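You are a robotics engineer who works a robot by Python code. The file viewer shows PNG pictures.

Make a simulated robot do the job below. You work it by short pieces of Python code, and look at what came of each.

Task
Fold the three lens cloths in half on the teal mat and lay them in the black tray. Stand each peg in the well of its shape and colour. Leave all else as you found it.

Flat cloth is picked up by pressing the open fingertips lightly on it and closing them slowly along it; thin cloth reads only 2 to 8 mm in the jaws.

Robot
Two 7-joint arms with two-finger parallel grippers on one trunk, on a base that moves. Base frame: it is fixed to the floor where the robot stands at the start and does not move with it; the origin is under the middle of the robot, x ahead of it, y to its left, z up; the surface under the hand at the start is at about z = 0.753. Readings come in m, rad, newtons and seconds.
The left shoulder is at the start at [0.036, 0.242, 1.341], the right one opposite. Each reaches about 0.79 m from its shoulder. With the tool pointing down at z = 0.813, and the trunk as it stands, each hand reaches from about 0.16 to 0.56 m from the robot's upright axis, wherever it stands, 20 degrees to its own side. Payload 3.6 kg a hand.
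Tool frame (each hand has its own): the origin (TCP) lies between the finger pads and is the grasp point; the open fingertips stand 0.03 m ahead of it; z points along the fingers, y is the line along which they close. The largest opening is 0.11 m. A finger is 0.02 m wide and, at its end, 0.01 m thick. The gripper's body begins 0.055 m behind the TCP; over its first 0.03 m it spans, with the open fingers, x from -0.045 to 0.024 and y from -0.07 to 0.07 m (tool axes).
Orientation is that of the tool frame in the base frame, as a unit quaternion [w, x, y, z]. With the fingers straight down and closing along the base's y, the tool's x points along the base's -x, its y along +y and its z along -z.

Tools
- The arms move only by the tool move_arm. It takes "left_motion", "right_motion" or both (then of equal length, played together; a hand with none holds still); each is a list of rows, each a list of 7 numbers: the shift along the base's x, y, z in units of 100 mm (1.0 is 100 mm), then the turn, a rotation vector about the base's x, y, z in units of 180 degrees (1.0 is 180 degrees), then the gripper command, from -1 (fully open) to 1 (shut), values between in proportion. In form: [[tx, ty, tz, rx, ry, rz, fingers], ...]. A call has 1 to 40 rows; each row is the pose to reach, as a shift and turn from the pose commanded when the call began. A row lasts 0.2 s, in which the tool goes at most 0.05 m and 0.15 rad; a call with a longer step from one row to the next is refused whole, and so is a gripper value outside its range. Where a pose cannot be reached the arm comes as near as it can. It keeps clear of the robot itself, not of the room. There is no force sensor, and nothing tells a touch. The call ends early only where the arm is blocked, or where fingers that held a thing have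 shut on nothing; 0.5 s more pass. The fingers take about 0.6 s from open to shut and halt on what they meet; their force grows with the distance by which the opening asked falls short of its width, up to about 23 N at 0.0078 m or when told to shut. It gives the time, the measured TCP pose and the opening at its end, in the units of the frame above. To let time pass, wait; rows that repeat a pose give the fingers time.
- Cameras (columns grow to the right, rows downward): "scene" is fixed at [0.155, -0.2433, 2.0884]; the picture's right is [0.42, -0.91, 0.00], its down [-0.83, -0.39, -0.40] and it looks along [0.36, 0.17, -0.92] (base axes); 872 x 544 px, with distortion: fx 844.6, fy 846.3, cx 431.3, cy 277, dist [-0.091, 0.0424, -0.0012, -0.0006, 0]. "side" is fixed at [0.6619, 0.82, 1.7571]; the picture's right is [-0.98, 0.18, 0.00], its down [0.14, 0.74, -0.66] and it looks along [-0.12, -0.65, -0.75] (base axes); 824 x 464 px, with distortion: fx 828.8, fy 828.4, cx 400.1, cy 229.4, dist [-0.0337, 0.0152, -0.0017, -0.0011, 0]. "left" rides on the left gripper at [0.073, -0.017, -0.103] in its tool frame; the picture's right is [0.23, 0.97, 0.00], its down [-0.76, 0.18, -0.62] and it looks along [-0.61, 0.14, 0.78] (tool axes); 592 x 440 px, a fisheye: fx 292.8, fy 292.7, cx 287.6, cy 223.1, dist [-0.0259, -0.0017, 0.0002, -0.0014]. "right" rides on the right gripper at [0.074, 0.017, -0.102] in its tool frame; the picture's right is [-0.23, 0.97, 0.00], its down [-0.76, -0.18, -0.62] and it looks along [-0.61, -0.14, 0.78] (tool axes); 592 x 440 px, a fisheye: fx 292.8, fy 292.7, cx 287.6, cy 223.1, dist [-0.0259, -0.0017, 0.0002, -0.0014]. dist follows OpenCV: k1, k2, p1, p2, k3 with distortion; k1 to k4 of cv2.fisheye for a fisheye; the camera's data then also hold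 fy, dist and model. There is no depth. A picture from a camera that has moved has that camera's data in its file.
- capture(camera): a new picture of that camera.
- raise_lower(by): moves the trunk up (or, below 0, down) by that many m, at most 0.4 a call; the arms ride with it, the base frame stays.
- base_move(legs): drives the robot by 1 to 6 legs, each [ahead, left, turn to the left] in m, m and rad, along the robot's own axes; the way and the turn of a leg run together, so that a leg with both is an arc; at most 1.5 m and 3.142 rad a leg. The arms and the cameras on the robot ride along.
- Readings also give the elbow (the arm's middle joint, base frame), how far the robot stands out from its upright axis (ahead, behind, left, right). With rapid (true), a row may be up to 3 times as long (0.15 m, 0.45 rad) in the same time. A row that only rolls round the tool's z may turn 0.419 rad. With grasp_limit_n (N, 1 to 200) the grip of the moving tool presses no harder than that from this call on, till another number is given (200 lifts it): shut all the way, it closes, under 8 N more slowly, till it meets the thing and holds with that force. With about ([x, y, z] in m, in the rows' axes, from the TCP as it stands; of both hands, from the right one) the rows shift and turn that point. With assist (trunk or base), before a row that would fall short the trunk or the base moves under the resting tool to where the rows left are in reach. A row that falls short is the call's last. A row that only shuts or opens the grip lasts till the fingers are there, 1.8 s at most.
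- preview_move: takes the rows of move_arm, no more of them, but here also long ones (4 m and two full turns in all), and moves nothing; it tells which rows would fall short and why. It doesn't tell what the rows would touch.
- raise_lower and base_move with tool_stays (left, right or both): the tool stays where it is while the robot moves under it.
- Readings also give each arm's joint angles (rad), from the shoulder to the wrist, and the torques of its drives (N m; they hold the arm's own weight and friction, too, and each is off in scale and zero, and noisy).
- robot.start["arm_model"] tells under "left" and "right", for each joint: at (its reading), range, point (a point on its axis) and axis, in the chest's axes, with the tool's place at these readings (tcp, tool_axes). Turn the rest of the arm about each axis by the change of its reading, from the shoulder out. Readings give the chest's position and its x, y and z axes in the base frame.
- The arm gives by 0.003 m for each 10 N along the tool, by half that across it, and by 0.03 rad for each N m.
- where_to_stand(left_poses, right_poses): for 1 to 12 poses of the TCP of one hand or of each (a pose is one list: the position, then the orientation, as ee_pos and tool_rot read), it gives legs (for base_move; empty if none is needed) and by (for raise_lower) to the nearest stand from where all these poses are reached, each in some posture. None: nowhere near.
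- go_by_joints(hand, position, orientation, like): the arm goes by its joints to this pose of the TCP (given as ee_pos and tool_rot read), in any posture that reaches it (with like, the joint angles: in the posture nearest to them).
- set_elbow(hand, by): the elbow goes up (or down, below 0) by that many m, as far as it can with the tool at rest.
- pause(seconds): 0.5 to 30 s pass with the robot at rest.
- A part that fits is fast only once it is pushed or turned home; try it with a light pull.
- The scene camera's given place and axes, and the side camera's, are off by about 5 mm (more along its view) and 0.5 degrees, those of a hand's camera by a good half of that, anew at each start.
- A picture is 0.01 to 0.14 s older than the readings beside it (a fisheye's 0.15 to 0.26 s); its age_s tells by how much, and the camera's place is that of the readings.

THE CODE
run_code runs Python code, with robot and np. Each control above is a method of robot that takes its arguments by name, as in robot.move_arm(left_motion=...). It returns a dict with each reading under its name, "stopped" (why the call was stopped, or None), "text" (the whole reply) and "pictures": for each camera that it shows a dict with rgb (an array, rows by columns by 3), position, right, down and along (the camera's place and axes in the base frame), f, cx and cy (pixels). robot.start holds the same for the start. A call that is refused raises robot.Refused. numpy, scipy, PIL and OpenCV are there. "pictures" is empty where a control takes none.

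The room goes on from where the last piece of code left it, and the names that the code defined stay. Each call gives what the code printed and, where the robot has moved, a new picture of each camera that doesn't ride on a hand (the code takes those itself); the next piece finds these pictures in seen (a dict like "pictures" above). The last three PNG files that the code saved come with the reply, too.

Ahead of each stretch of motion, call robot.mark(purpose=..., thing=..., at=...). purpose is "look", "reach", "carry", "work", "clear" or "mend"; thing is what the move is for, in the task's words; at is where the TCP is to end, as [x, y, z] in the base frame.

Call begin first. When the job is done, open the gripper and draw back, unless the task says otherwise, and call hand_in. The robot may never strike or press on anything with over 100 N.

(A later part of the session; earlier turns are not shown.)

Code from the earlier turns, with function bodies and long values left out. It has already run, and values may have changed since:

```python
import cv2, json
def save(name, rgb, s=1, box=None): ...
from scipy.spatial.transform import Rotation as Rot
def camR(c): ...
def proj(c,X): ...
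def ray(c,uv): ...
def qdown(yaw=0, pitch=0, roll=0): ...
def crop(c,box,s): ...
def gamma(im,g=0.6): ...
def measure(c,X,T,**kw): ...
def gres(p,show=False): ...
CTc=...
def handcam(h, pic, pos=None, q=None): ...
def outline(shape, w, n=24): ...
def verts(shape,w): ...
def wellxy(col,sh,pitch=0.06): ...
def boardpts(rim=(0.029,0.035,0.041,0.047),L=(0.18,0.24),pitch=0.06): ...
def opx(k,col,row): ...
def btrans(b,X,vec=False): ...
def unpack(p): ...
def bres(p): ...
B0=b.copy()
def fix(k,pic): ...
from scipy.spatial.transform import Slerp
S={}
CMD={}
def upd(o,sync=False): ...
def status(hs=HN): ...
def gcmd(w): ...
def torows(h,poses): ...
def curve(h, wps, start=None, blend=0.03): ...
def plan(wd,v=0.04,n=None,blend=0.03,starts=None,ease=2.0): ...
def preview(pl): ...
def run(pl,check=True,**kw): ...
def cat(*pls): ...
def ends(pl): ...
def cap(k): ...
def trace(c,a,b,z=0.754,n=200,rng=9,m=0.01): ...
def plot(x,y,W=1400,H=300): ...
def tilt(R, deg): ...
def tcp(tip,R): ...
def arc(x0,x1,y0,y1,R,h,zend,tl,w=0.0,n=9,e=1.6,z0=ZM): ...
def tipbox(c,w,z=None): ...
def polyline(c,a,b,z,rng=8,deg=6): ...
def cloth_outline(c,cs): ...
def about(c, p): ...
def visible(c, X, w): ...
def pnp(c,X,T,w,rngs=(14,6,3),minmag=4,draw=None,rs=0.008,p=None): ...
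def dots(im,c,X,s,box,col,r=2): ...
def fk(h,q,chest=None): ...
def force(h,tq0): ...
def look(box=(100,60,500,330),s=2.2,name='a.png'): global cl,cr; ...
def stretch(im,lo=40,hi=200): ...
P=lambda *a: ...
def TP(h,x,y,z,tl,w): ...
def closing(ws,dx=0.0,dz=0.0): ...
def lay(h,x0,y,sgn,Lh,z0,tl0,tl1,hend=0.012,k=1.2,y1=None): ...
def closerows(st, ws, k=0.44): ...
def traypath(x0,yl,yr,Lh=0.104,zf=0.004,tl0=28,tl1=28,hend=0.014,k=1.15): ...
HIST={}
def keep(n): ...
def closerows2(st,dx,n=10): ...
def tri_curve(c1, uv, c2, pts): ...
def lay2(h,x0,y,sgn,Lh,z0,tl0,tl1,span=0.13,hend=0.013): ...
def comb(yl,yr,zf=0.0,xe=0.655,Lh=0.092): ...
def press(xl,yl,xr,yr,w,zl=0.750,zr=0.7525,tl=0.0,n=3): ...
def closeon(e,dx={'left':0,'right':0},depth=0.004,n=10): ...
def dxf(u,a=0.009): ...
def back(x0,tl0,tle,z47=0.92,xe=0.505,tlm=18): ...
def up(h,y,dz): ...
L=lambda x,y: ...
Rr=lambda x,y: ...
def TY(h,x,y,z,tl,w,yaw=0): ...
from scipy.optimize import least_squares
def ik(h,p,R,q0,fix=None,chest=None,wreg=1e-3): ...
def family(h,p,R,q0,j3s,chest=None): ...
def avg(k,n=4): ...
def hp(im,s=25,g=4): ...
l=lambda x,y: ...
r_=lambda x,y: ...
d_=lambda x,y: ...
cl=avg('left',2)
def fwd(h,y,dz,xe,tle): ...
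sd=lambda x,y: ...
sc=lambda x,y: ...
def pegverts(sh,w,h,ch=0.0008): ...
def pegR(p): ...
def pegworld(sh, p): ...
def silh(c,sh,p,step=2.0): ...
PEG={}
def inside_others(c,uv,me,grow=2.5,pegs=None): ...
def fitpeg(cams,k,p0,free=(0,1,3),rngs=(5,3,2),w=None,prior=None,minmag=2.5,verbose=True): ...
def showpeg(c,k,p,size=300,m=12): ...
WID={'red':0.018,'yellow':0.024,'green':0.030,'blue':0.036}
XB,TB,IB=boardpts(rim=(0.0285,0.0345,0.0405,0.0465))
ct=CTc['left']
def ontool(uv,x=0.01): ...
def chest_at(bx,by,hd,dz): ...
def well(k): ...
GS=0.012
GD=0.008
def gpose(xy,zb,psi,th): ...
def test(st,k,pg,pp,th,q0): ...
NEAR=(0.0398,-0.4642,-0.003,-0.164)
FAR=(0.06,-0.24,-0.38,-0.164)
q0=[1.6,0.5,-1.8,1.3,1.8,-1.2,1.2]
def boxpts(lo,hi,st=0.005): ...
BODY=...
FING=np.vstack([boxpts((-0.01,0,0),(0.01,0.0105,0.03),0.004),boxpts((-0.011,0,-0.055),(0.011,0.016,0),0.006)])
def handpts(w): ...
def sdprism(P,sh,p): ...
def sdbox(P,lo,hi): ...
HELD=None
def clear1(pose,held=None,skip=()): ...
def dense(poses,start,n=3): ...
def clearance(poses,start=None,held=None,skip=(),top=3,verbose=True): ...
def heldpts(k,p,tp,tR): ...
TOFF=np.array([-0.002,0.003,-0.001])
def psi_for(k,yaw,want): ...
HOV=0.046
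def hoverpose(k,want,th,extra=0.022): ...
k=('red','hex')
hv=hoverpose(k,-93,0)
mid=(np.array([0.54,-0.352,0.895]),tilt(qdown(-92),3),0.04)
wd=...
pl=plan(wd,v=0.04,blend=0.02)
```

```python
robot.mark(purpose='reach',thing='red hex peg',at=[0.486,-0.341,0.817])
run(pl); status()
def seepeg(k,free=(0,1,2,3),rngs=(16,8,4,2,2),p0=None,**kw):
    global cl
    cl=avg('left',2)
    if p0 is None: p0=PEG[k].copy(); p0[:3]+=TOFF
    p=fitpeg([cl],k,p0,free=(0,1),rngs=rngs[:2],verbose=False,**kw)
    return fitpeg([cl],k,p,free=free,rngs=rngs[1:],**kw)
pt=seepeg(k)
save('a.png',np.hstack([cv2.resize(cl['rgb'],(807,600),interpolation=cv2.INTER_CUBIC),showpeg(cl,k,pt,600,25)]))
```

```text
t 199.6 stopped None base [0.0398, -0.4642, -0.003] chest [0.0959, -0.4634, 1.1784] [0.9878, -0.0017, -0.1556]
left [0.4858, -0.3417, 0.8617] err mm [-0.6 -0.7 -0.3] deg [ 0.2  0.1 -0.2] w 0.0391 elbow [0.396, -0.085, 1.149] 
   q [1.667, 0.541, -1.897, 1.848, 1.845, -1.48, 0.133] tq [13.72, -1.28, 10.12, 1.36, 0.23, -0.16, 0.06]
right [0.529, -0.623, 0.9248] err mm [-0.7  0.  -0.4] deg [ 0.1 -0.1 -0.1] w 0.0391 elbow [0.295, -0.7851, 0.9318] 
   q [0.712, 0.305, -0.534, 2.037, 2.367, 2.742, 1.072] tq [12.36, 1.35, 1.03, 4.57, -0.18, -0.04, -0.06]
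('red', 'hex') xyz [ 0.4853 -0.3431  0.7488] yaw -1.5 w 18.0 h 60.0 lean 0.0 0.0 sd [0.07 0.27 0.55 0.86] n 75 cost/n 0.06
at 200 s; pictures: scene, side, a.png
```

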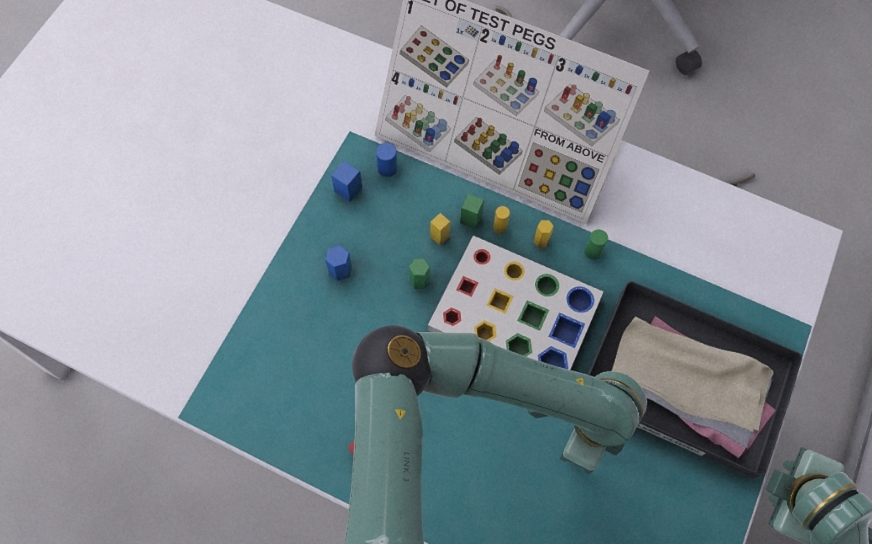

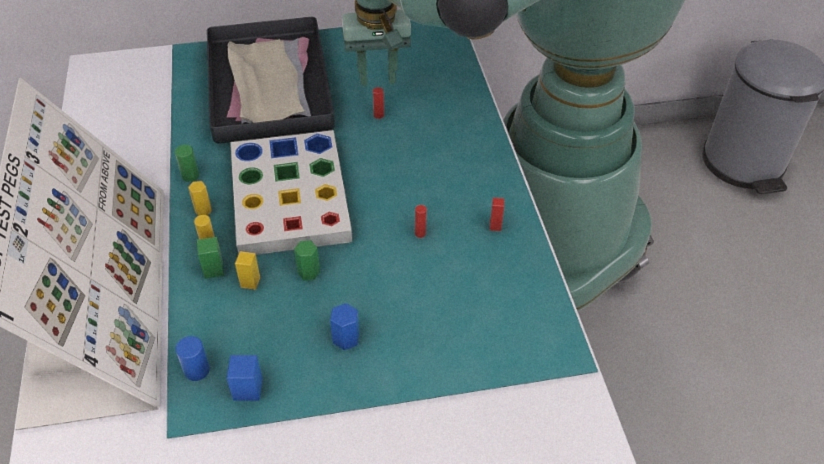

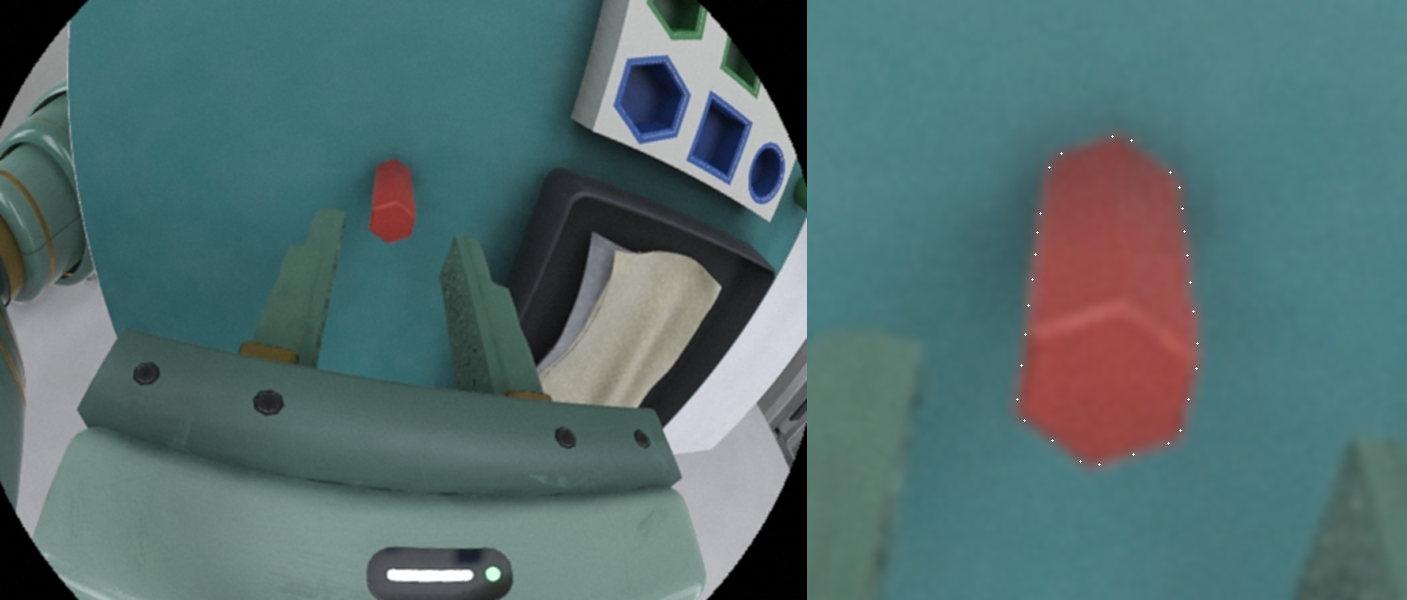

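```python
CTc['left']['position']=np.array([0.07186516,-0.01752581,-0.1017]); pt[2]+=0.0045
def grasp_plan(k,pt,want,th):
    p,R=gpose(pt[:2],np.clip(pt[2],0.751,0.756),psi_for(k,pt[3],want),th); w=CMD['left'][2]
    hz=CMD['left'][0][2]-p[2]
    pl=plan({'left':[(p+[0,0,hz*0.6],R,w),(p,R,w)]},n=4,blend=0.006,ease=1.5)
    pl['left']+=[(p,R,0.0)]
    return pl
pl=grasp_plan(k,pt,-93,0); clearance(pl['left'][:-1])
run(pl); status(['left'])
pg=seepeg(k,p0=pt,rngs=(6,4,3,2,2))
save('a.png',np.hstack([cv2.resize(cl['rgb'],(807,600),interpolation=cv2.INTER_CUBIC),showpeg(cl,k,pg,600,25)]))
print('peg bottom in tool',cl['tR'].inv().apply(pg[:3]-cl['tp']))
```

```text
clearance: ['finger-red hex 8mm@2', 'finger-tray 55mm@3', 'body-red hex 59mm@3']
t 201.2 stopped None base [0.0398, -0.4642, -0.003] chest [0.0959, -0.4634, 1.1784] [0.9878, -0.0017, -0.1556]
left [0.4851, -0.3429, 0.8172] err mm [-0.2  0.2 -0.1] deg [-0.2  0.1 -0. ] w 0.017 elbow [0.395, -0.0909, 1.1199] 
   q [1.566, 0.518, -1.915, 1.78, 1.735, -1.408, 0.14] tq [13.4, -0.19, 9.02, 1.82, 0.28, -0.06, 0.09]
('red', 'hex') xyz [ 0.486  -0.3427  0.753 ] yaw -2.7 w 18.0 h 60.0 lean 0.0 0.0 sd [0.11 0.22 0.38 1.49] n 36 cost/n 0.09
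peg bottom in tool [-0.00041326  0.0004432   0.06429611]
at 201 s; pictures: scene, side, a.png
```

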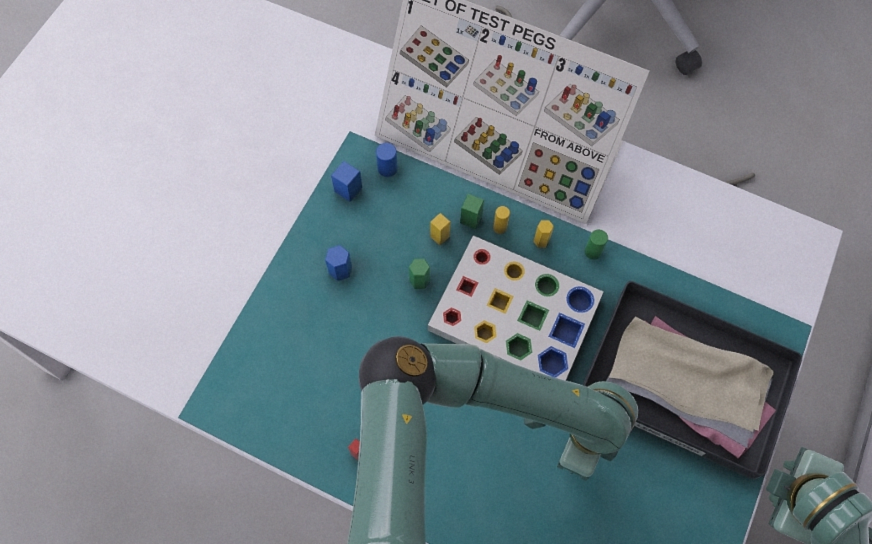

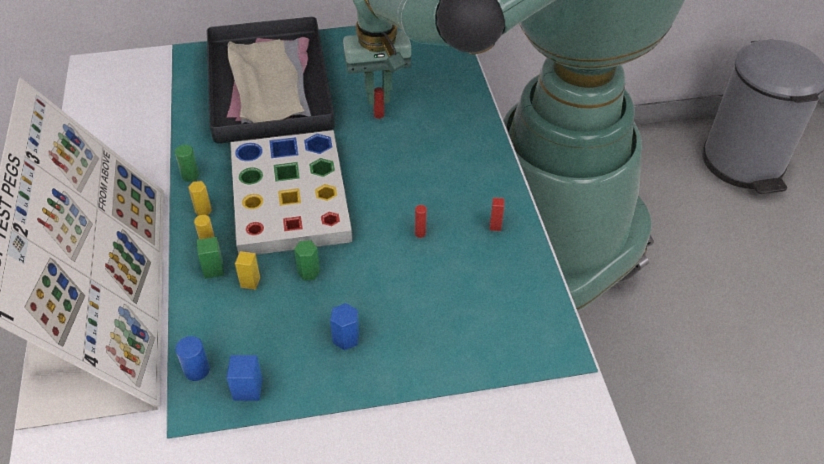

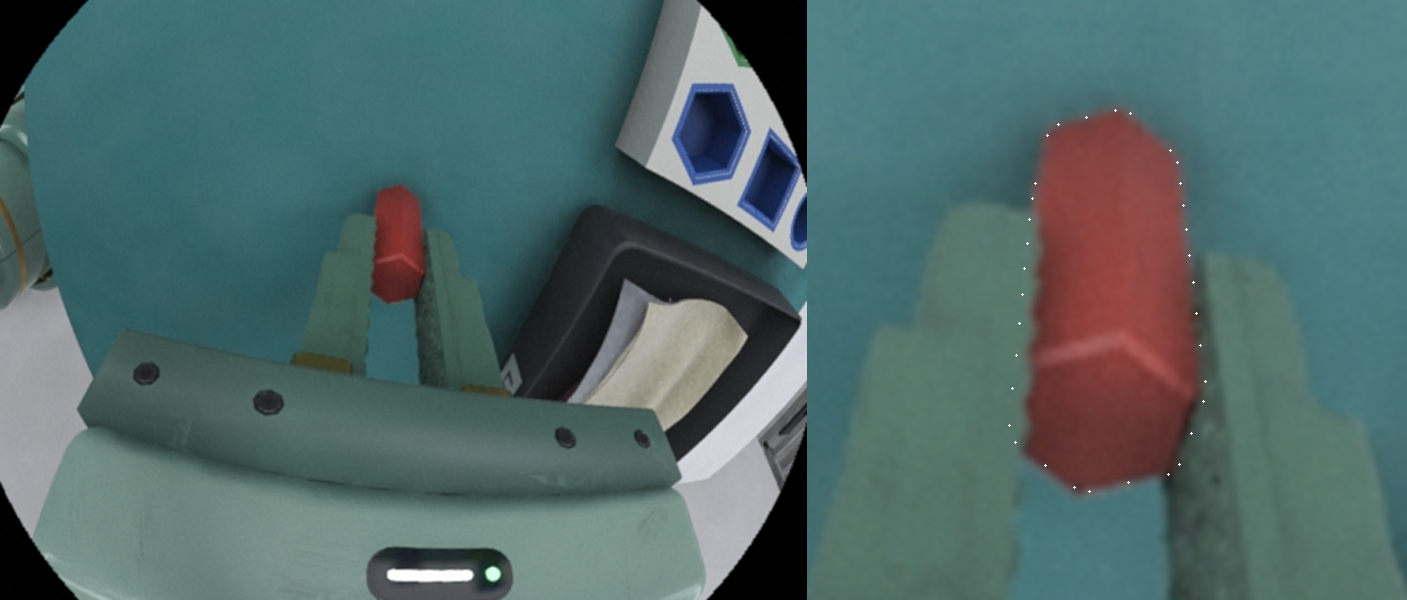

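```python
def takehold(k,p):
    global HOLD,HELD
    HOLD={'k':k,'b':cl['tR'].inv().apply(p[:3]-cl['tp']),'R':cl['tR'].inv()*pegR(p)}
    HELD=heldpts(k,p,cl['tp'],cl['tR'])
def peg_from_tool(tp,tR):
    R=tR*HOLD['R']; z=R.apply([0,0,1]); lean=np.cross([0,0,1],z); Rl=Rot.from_rotvec([lean[0],lean[1],0]); yaw=(Rl.inv()*R).as_rotvec()[2]
    return np.r_[tp+tR.apply(HOLD['b']),yaw,WID[HOLD['k'][0]],0.06,lean[0],lean[1]]
def pose_for(bot,R): return (np.asarray(bot,float)-R.apply(HOLD['b']),R,0.0)
WOFF=np.array([-0.001,0.003,0.0005])
GAP=0.010
def carry_plan(k,want,th,apex=None,v=0.042,via=None):
    p0,R0,_=CMD['left']; b0=p0+R0.apply(HOLD['b'])
    R1=qdown(psi_for(k,B0[3],want),th); b1=well(k)+WOFF+[0,0,GAP]
    sl=Slerp([0,1],Rot.concatenate([R0,R1])); d=b1-b0; D=np.linalg.norm(d[:2]); u=d[:2]/D
    best=None
    for za in ([apex] if apex else [0.800,0.812,0.824,0.834,0.842]):
      for a0,a1 in ((0.03,0.03),(0.012,0.02),(0.0,0.012),(0.0,0.0)):
        a0=min(a0,D/3); a1=min(a1,D/3)
        W=[(np.r_[b0[:2],b0[2]+0.022],0.0),(np.r_[b0[:2]+u*a0,za],0.15)]+([(np.r_[via,za],0.5)] if via is not None else [])+[(np.r_[b1[:2]-u*a1,max(za,b1[2]+0.012)],0.93),(b1+[0,0,0.006],1),(b1,1)]
        pl=plan({'left':[pose_for(b,sl(t)) for b,t in W]},v=v,blend=0.016)
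        c0=min(clear1(CMD['left'],HELD).values()); c1=min(clear1(pl['left'][-1],HELD).values())
        c=clearance(pl['left'],held=HELD,verbose=False)
        if best is None or c>best[0]+0.001: best=(c,pl,za)
        if c>=min(0.0095,c0-0.0015,c1-0.0008): best=(c,pl,za); break
      else: continue
      break
    print('  carry apex',best[2],'rows',len(best[1]['left'])); clearance(best[1]['left'],held=HELD)
    return best[1]
def seeboard(c,extra=None,w=None,p=None,rngs=(14,7,3,2)):
    # pose of the board in the told frame of this picture: shift, turn about the board's middle
    w=S['left_gripper_width'] if w is None else w
    p=np.r_[WOFF,0,0,0] if p is None else p
    X0=btrans(B0,XB); T0=btrans(B0,TB,True)
    def tr(p,X): return Rot.from_rotvec(p[3:]).apply(X-B0[:3])+B0[:3]+p[:3]
    for rng in rngs:
        X=tr(p,X0); e,n,ok,mag=measure(c,X,T0,rng=rng,minmag=4); ok&=visible(c,X,w); uv=proj(c,X)
        Vs=[tr(p,pegworld(kk[1],q)) for kk,q in PEG.items() if extra is None or kk!=extra[0]]+([pegworld(extra[0][1],extra[1])] if extra is not None else [])
        for V in Vs:
            if (((V-c['position'])@camR(c).T)[:,2]<0.01).any(): continue
            hull=cv2.convexHull(proj(c,V).astype(np.float32)); lo=hull.min((0,1))-rng-4; hi=hull.max((0,1))+rng+4
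            for i in np.where(ok&(uv>lo).all(1)&(uv<hi).all(1))[0]:
                if cv2.pointPolygonTest(hull,(float(uv[i,0]),float(uv[i,1])),True)>-(min(rng,5)+1.5): ok[i]=False
        def f(p):
            d=((proj(c,tr(p,X0[ok]))-e[ok])*n[ok]).sum(1)/max(0.6,rng/4)
            return np.r_[d/np.sqrt(np.sqrt(1+d*d)),p[:3]/0.006,p[3:]/0.01]
        s=least_squares(f,p,x_scale=0.001); p=s.x
    sd=np.sqrt(np.diag(np.linalg.inv(s.jac.T@s.jac)))
    print('  board told-true mm',np.round(p[:3]*1000,1),'deg',np.round(np.degrees(p[3:]),2),'sd',np.round(sd[:3]*1000,2),'n',ok.sum(),'cost/n %.2f'%(s.cost/ok.sum()))
    seeboard.X=tr(p,X0[ok]); return p,(lambda X:tr(p,X))
def at_well(k):
    global cl,WT,PH,BP
    cl=avg('left',2); pe=peg_from_tool(cl['tp'],cl['tR'])
    PEGs=PEG.pop(k)
    try:
        ph=fitpeg([cl],k,pe,free=(0,1,2,3,6,7),rngs=(4,3,2),prior=np.array([1,1,1,0.6,0.7,0.7])[[0,1,2,4,5] if k[1]=='round' else slice(None)])
    finally: PEG[k]=PEGs
    print('  peg in hand moved mm',np.round((ph[:3]-pe[:3])*1000,2))
    BP,tr=seeboard(cl,(k,ph)); WT=tr(well(k)); PH=ph
    print('  well - peg bottom mm',np.round((WT-ph[:3])*1000,1))
    box=(150,60,450,290); s=3; im=gamma(crop(cl,box,s),0.85); dots(im,cl,seeboard.X,s,box,(0,0,0),1)
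    save('a.png',np.hstack([im,showpeg(cl,k,ph,690,30)]))
takehold(k,pg)
robot.mark(purpose='carry',thing='red hex peg',at=[0.61,-0.076,0.822])
pl=carry_plan(k,-90,0); run(pl); status(['left']); at_well(k)
```

```text
carry apex 0.8 rows 10
  clearance: ['peg-board 10mm@9', 'finger-board 45mm@9', 'peg-tray 56mm@2']
t 204.3 stopped None base [0.0398, -0.4642, -0.003] chest [0.096, -0.4633, 1.1781] [0.9878, -0.0017, -0.1559]
left [0.6097, -0.0759, 0.8565] err mm [ 0.  -1.1  0.1] deg [-0.1 -0.1 -0.4] w 0.017 elbow [0.341, -0.008, 1.136] 
   q [1.576, 0.843, -1.756, 1.189, 2.021, -1.491, -0.801] tq [15.19, -0.06, 8.97, 0.08, 0.11, -0.1, 0.1]
('red', 'hex') xyz [ 0.6102 -0.0753  0.7927] yaw -1.8 w 18.0 h 60.0 lean 0.4 0.1 sd [0.13 0.28 0.76 0.85 0.4  0.28] n 37 cost/n 0.12
  peg in hand moved mm [-0.45  0.34  0.56]
  board told-true mm [-3.5  1.2  1.7] deg [ 0.01  0.18 -0.17] sd [0.16 0.12 0.38] n 120 cost/n 0.02
  well - peg bottom mm [-2.3 -1.5 -9.2]
at 204 s; pictures: scene, side, a.png
```

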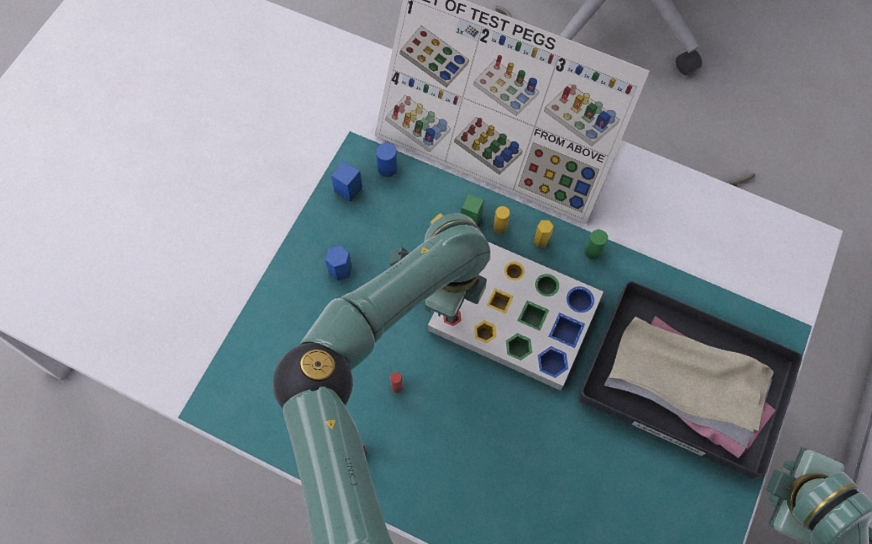

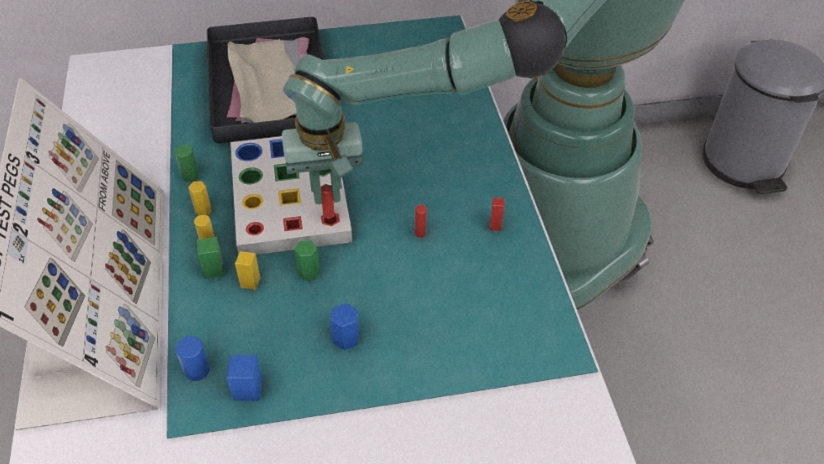

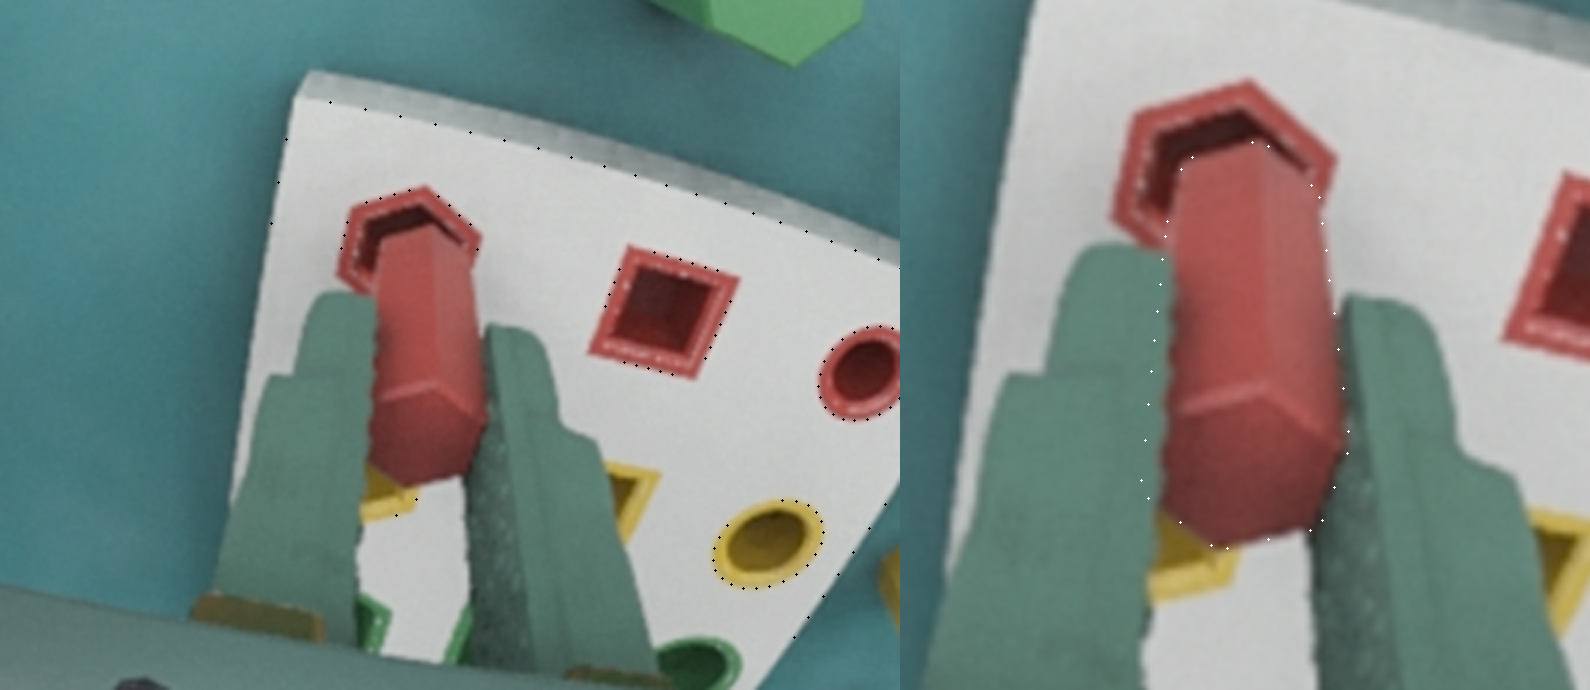

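```python
def ins_poses(depths):
    pe=peg_from_tool(cl['tp'],cl['tR']); b=(pe[:3]+PH[:3])/2; d=WT-b
    p0,R0,w=CMD['left']; k=HOLD['k']
    dyaw=0.0
    if k[1]!='round':
        hy=np.arctan2(*cl['tR'].apply([0,1,0])[[1,0]])-np.pi/2     # hand azimuth as measured
        dyaw=np.radians(psi_for(k,B0[3]+BP[5],np.degrees(hy)))-hy
    R1=Rot.from_rotvec([0,0,dyaw])*R0; bc=p0+R0.apply(HOLD['b'])
    return [pose_for(bc+d+[0,0,-x],R1) for x in depths],np.degrees(dyaw)
def zerr(): return (np.array(S['left_ee_pos'])-CMD['left'][0])*1000
e0=zerr(); P,dy=ins_poses([-0.005,-0.001,0.003,0.006,0.012,0.018,0.022,0.025]); print('dyaw',dy,'e0',e0.round(1))
run({'left':P[:4]},check=False); e1=zerr(); print(e1.round(1))
if e1[2]-e0[2]<1.0:
    run({'left':P[4:]},check=False); print(zerr().round(1))
status(['left']); cl=cap('left'); cd=cap('side'); save('a.png',np.hstack([gamma(crop(cl,(150,60,450,290),3),0.85),crop(cd,(280,160,380,252),7.5)]))
```

```text
dyaw 0.1119419384075666 e0 [ 0.  -1.1  0.1]
[ 0.1 -1.2  0.3]
[ 0.2 -1.1  2.5]
t 206.5 stopped None base [0.0398, -0.4642, -0.003] chest [0.0952, -0.4632, 1.178] [0.9879, -0.0016, -0.1551]
left [0.6074, -0.0772, 0.8249] err mm [ 0.2 -1.1  2.5] deg [0.  0.2 0. ] w 0.017 elbow [0.345, -0.016, 1.1191] 
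   q [1.506, 0.81, -1.747, 1.133, 1.981, -1.424, -0.834] tq [12.63, -0.04, 7.71, 0.2, 0.22, 0.21, 0.03]
at 206 s; pictures: scene, side, a.png
```

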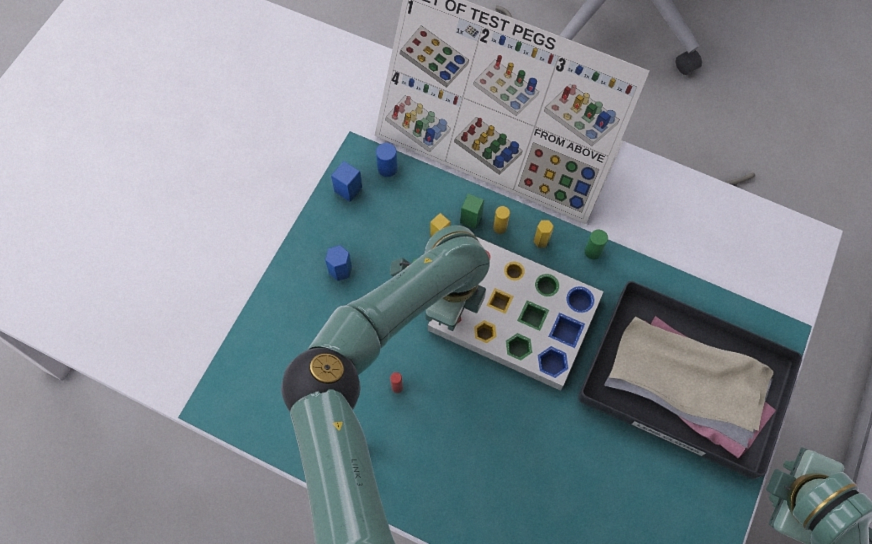

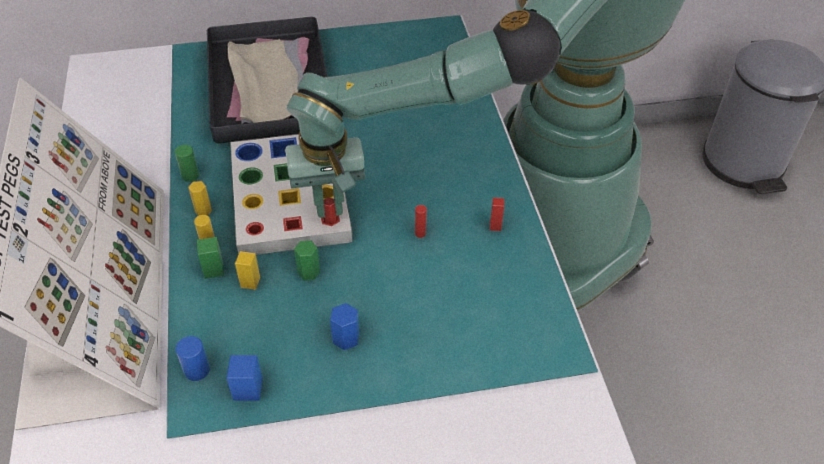

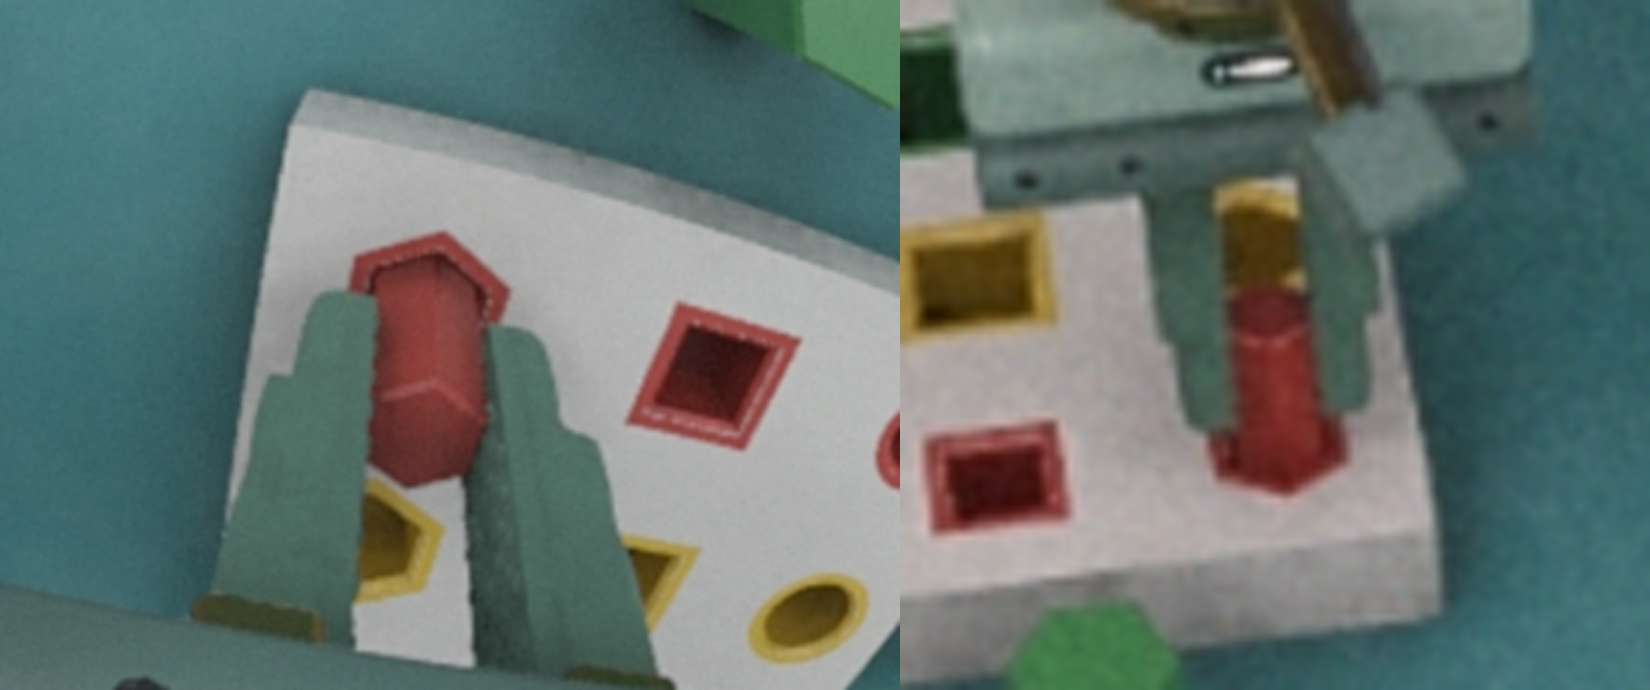

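```python
ZF=B0[2]-0.023
def seat(k):
    global HELD
    w=well(k); yaw=B0[3]
    PEG[k]=np.array([w[0],w[1],ZF,yaw,WID[k[0]],0.06,0,0]); HELD=None; DONE.append(k)
DONE=[]
def leave_plan(k,wo=0.012):
    p,R,_=CMD['left']; w=WID[k[0]]+wo
    up=(p+[0,0,0.042],R,w)
    return [(p,R,w)],up
def next_plan(kprev,k,want,th,extra=0.022,v=0.042,wo=0.012):
    first,up=leave_plan(kprev,wo); hv=hoverpose(k,want,th,extra)
    sl=Slerp([0,1],Rot.concatenate([up[1],hv[1]])); best=None
    for dz in (0.006,0.016,0.026):
        z=max(up[0][2],hv[0][2])+dz
        a=up[0]*0.85+hv[0]*0.15; b=up[0]*0.15+hv[0]*0.85
        W=[up,(np.r_[a[:2],z],sl(0.15),up[2]*0.7+hv[2]*0.3),(np.r_[b[:2],max(hv[0][2]+0.004,z-0.006)],sl(0.88),hv[2]),hv]
        pl=plan({'left':W},v=v,blend=0.012,starts={'left':first[0]})
        c=clearance(pl['left'][2:],start=pl['left'][1],verbose=False)
        best=pl
        if c>0.0095 or dz==0.026: break
    best['left']=first+best['left']; print('  rows',len(best['left']),'dz',dz); clearance(best['left'],start=first[0],top=4)
    return best
def show_pick(k,pt): save('a.png',np.hstack([cv2.resize(cl['rgb'],(807,600),interpolation=cv2.INTER_CUBIC),showpeg(cl,k,pt,600,25)]))
TOFF=np.array([-0.003,0.0015,0.0005]); WOFF=np.array([-0.003,0.0015,0.001])
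seat(k); kp=k; k=('red','round')
pl=next_plan(kp,k,-15,27); print(preview(pl)[:200])
robot.mark(purpose='clear',thing='red hex peg',at=[float(x) for x in CMD['left'][0]+[0,0,0.042]])
run({'left':pl['left'][:1]},check=False)
robot.mark(purpose='reach',thing='red round peg',at=[0.463,-0.042,0.816])
run({'left':pl['left'][1:]}); status(['left']); pt=seepeg(k); show_pick(k,pt)
```

```text
rows 14 dz 0.006
  clearance: ['finger-red hex 1mm@2', 'finger-board 11mm@0', 'finger-red round 21mm@13', 'finger-green hex 56mm@0']
every row is in reach
t 210.3 stopped None base [0.0398, -0.4642, -0.003] chest [0.0957, -0.463, 1.1782] [0.9878, -0.0017, -0.1556]
left [0.4632, -0.0426, 0.8627] err mm [ 0.6 -1.2  0.5] deg [-0.   0.1 -0.1] w 0.0391 elbow [0.145, 0.09, 1.161] 
   q [1.452, 1.56, -1.792, 2.051, 1.332, -0.806, 0.621] tq [5.4, 1.93, 8.92, 1.91, 0.07, 0.43, 0.11]
('red', 'round') xyz [ 0.4697 -0.0427  0.7532] yaw 0.0 w 18.0 h 60.0 lean 0.0 0.0 sd [0.3  0.05 0.3 ] n 98 cost/n 0.09
at 210 s; pictures: scene, side, a.png
```

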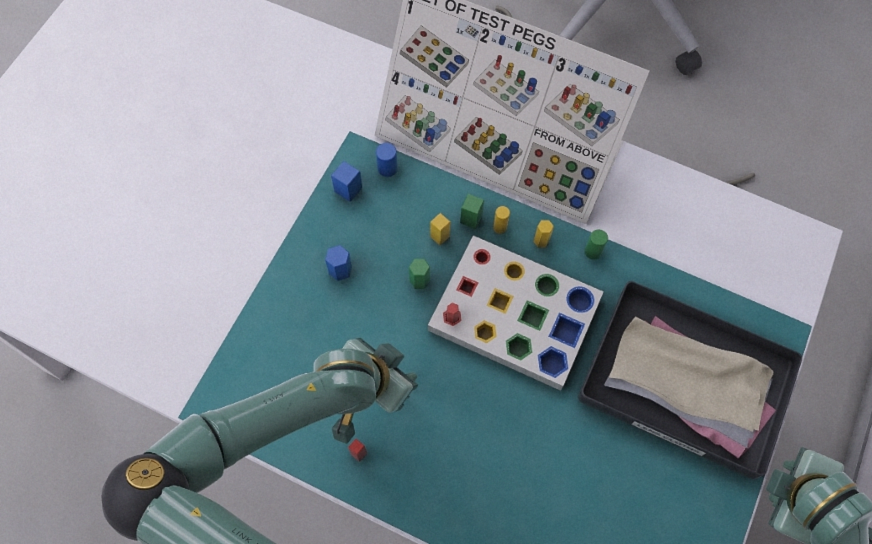

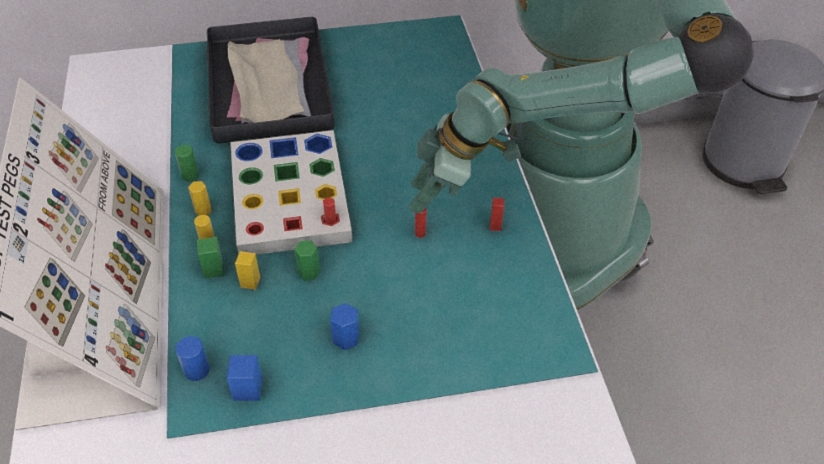

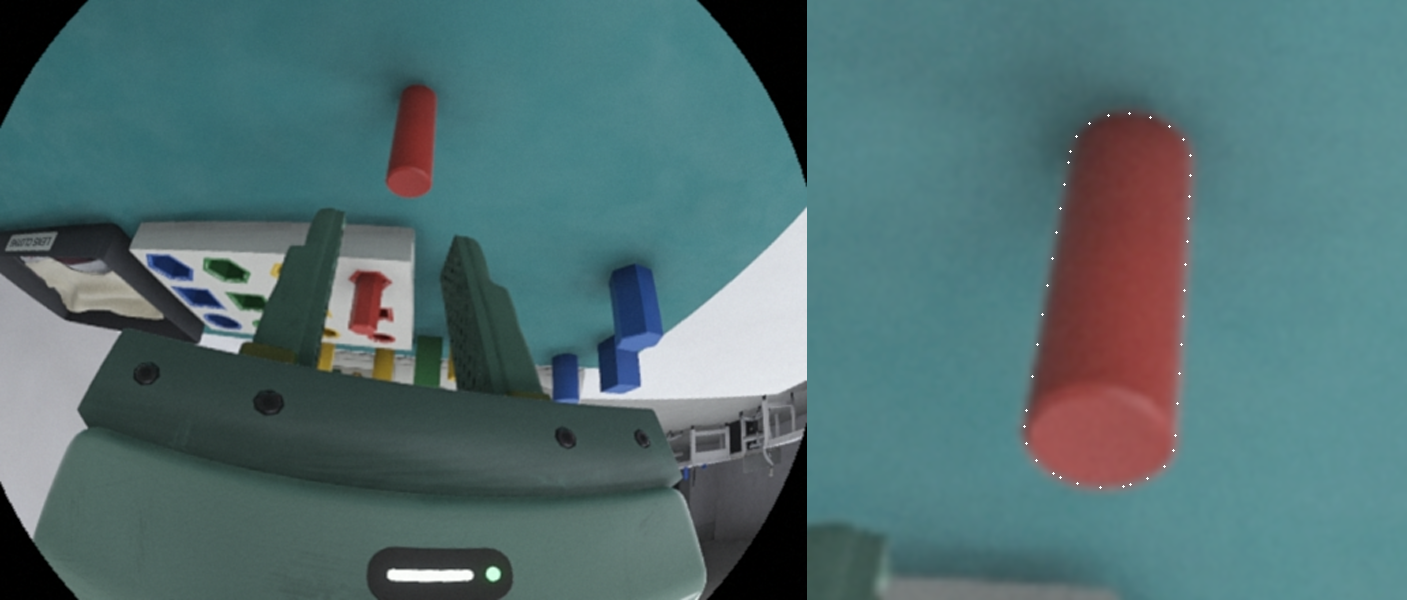

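```python
_clear1=clear1
def clear1(pose,held=None,skip=()): return _clear1((pose[0]+ERR-TOFF,pose[1],pose[2]),held,skip)
ERR=np.array([0.0,-0.001,0.0])
def grasp_plan(k,pt,want,th):
    p,R=gpose(pt[:2],np.clip(pt[2],0.751,0.756),psi_for(k,pt[3],want),th); w=CMD['left'][2]; p=p-zerr()/1000
    hz=CMD['left'][0][2]-p[2]
    pl=plan({'left':[(p+[0,0,hz*0.6],R,w),(p,R,w)]},n=4,blend=0.006,ease=1.5)
    pl['left']+=[(p,R,0.0)]
    return pl
def grasp(k,pt,want,th):
    global pg,TOFF
    TOFF=np.r_[pt[:2]-PEG[k][:2],np.clip(pt[2]-0.753,-0.002,0.002)]
    pl=grasp_plan(k,pt,want,th); c=clearance(pl['left'][:-1]); assert c>0.002
    o=run(pl); w=S['left_gripper_width']; print('  width',w,'err',zerr().round(1))
    assert o['stopped'] is None and -0.004<w-WID[k[0]]<0.001
    p0=pt.copy(); pg=seepeg(k,p0=p0,rngs=(6,4,3,2,2)); print('  bottom in tool mm',(cl['tR'].inv().apply(pg[:3]-cl['tp'])*1000).round(1),'moved',((pg-pt)[:3]*1000).round(1))
    assert np.abs(pg-pt)[:3].max()<0.003
    takehold(k,pg)
def carry(k,want,th,**kw):
    robot.mark(purpose='carry',thing='%s %s peg'%k,at=[float(x) for x in gpose(well(k)[:2],ZF,psi_for(k,B0[3],want),th)[0]])
    pl=carry_plan(k,want,th,**kw); o=run(pl); print('  ',o['stopped'],S['left_gripper_width'],zerr().round(1),S['left_joint angles']); at_well(k)
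grasp(k,pt,-15,27); carry(k,8,27)
```

```text
clearance: ['finger-red round 11mm@1', 'body-red square 35mm@3', 'body-red round 56mm@3']
  width 0.017 err [-0.2 -1.2  0.5]
('red', 'round') xyz [ 0.4685 -0.0423  0.7549] yaw 0.0 w 18.0 h 60.0 lean 0.0 0.0 sd [0.27 0.05 0.22] n 62 cost/n 0.14
  bottom in tool mm [23.2 -0.2 56.3] moved [-1.2  0.4  1.8]
  carry apex 0.834 rows 10
  clearance: ['peg-board 11mm@9', 'peg-red hex 15mm@5', 'body-red square 40mm@0']
   None 0.017 [ 0.5 -1.3  0.5] [1.504, 0.698, -1.698, 0.969, 1.585, -0.969, 0.806]
('red', 'round') xyz [ 0.7287 -0.0791  0.7929] yaw 22.9 w 18.0 h 60.0 lean 0.0 -0.1 sd [0.29 0.12 0.36 0.42 0.65] n 62 cost/n 0.27
  peg in hand moved mm [-0.45  0.03 -0.  ]
  board told-true mm [-3.8  2.3  0.4] deg [ 0.25  0.16 -0.13] sd [0.1  0.11 0.21] n 131 cost/n 0.05
  well - peg bottom mm [ -1.2   1.7 -10.7]
at 215 s; pictures: scene, side, a.png
```

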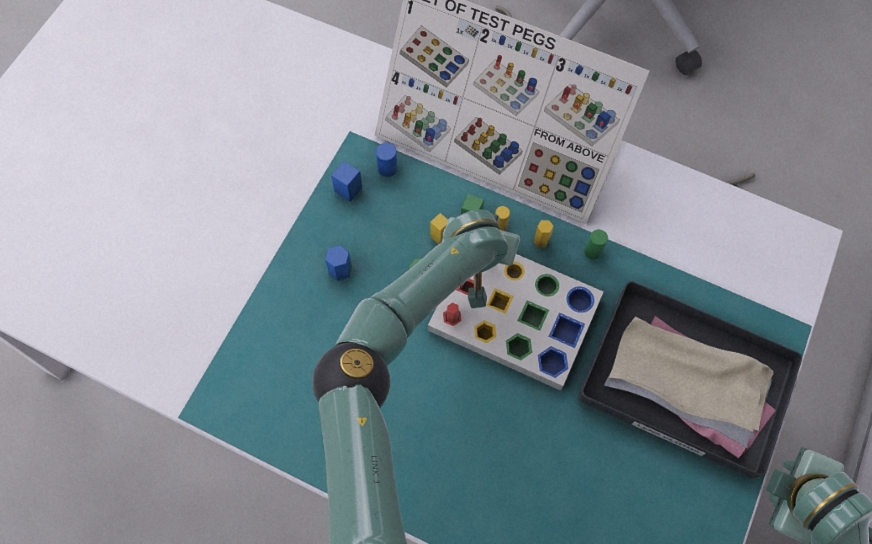

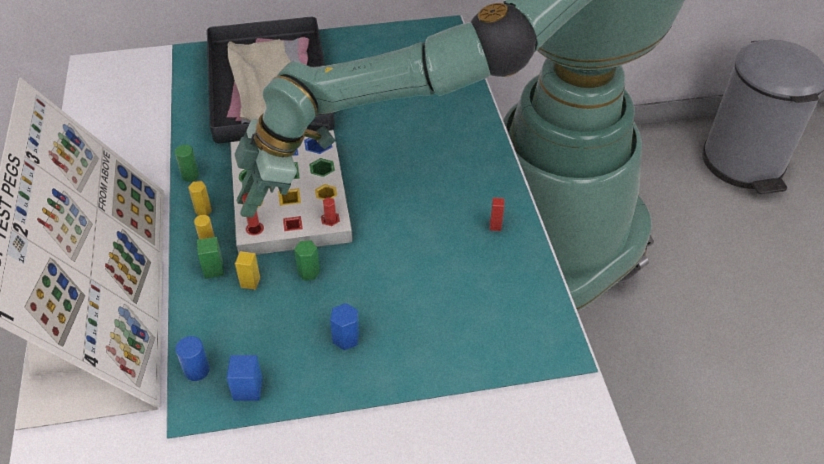

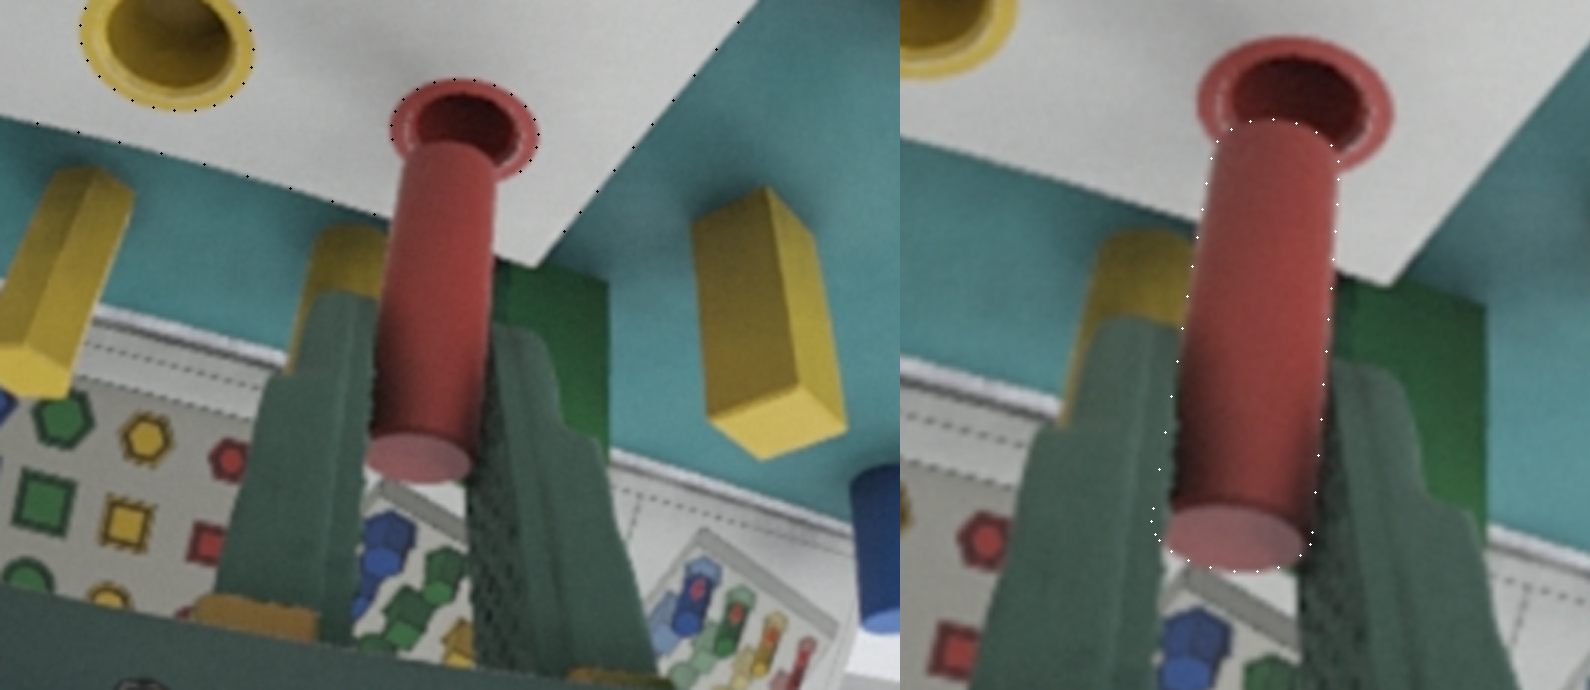

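```python
def insert(adj=np.zeros(3),deep=0.0238):
    global WT,WOFF,TOFF,ERR
    WOFF=WT-well(HOLD['k']); TOFF=WOFF.copy(); WT=WT+adj
    e0=zerr(); ERR=e0/1000; P,dy=ins_poses([-0.005,-0.001,0.003,0.006,0.013,0.020,deep]); 
    c=clearance([(p,R,0) for p,R,w in P],held=(HELD[0],HELD[1][:0].reshape(0,3) if False else HELD[1]),skip=(('peg','board'),)); assert c>0.002
    run({'left':P[:4]},check=False); e1=zerr(); print('  dyaw %.2f'%dy,'e0',e0.round(1),'entered',e1.round(1))
    assert e1[2]-e0[2]<1.0
    run({'left':P[4:]},check=False); e2=zerr(); print('  at floor',e2.round(1),'depth %.1f'%(deep*1000-(e2-e0)[2]))
    return deep*1000-(e2-e0)[2]
d=insert(np.array([-0.0006,0,0.0009]))
cl=cap('left'); cd=cap('side'); save('a.png',np.hstack([gamma(crop(cl,(150,60,450,290),3),0.85),crop(cd,(220,160,320,252),7.5)]))
```

```text
clearance: ['finger-board 7mm@6', 'body-red hex 34mm@6', 'finger-green square 40mm@4']
  dyaw 0.00 e0 [ 0.5 -1.3  0.5] entered [ 1.5 -1.4 -0.5]
  at floor [ 1.1 -1.4  3.1] depth 21.2
at 217 s; pictures: scene, side, a.png
```

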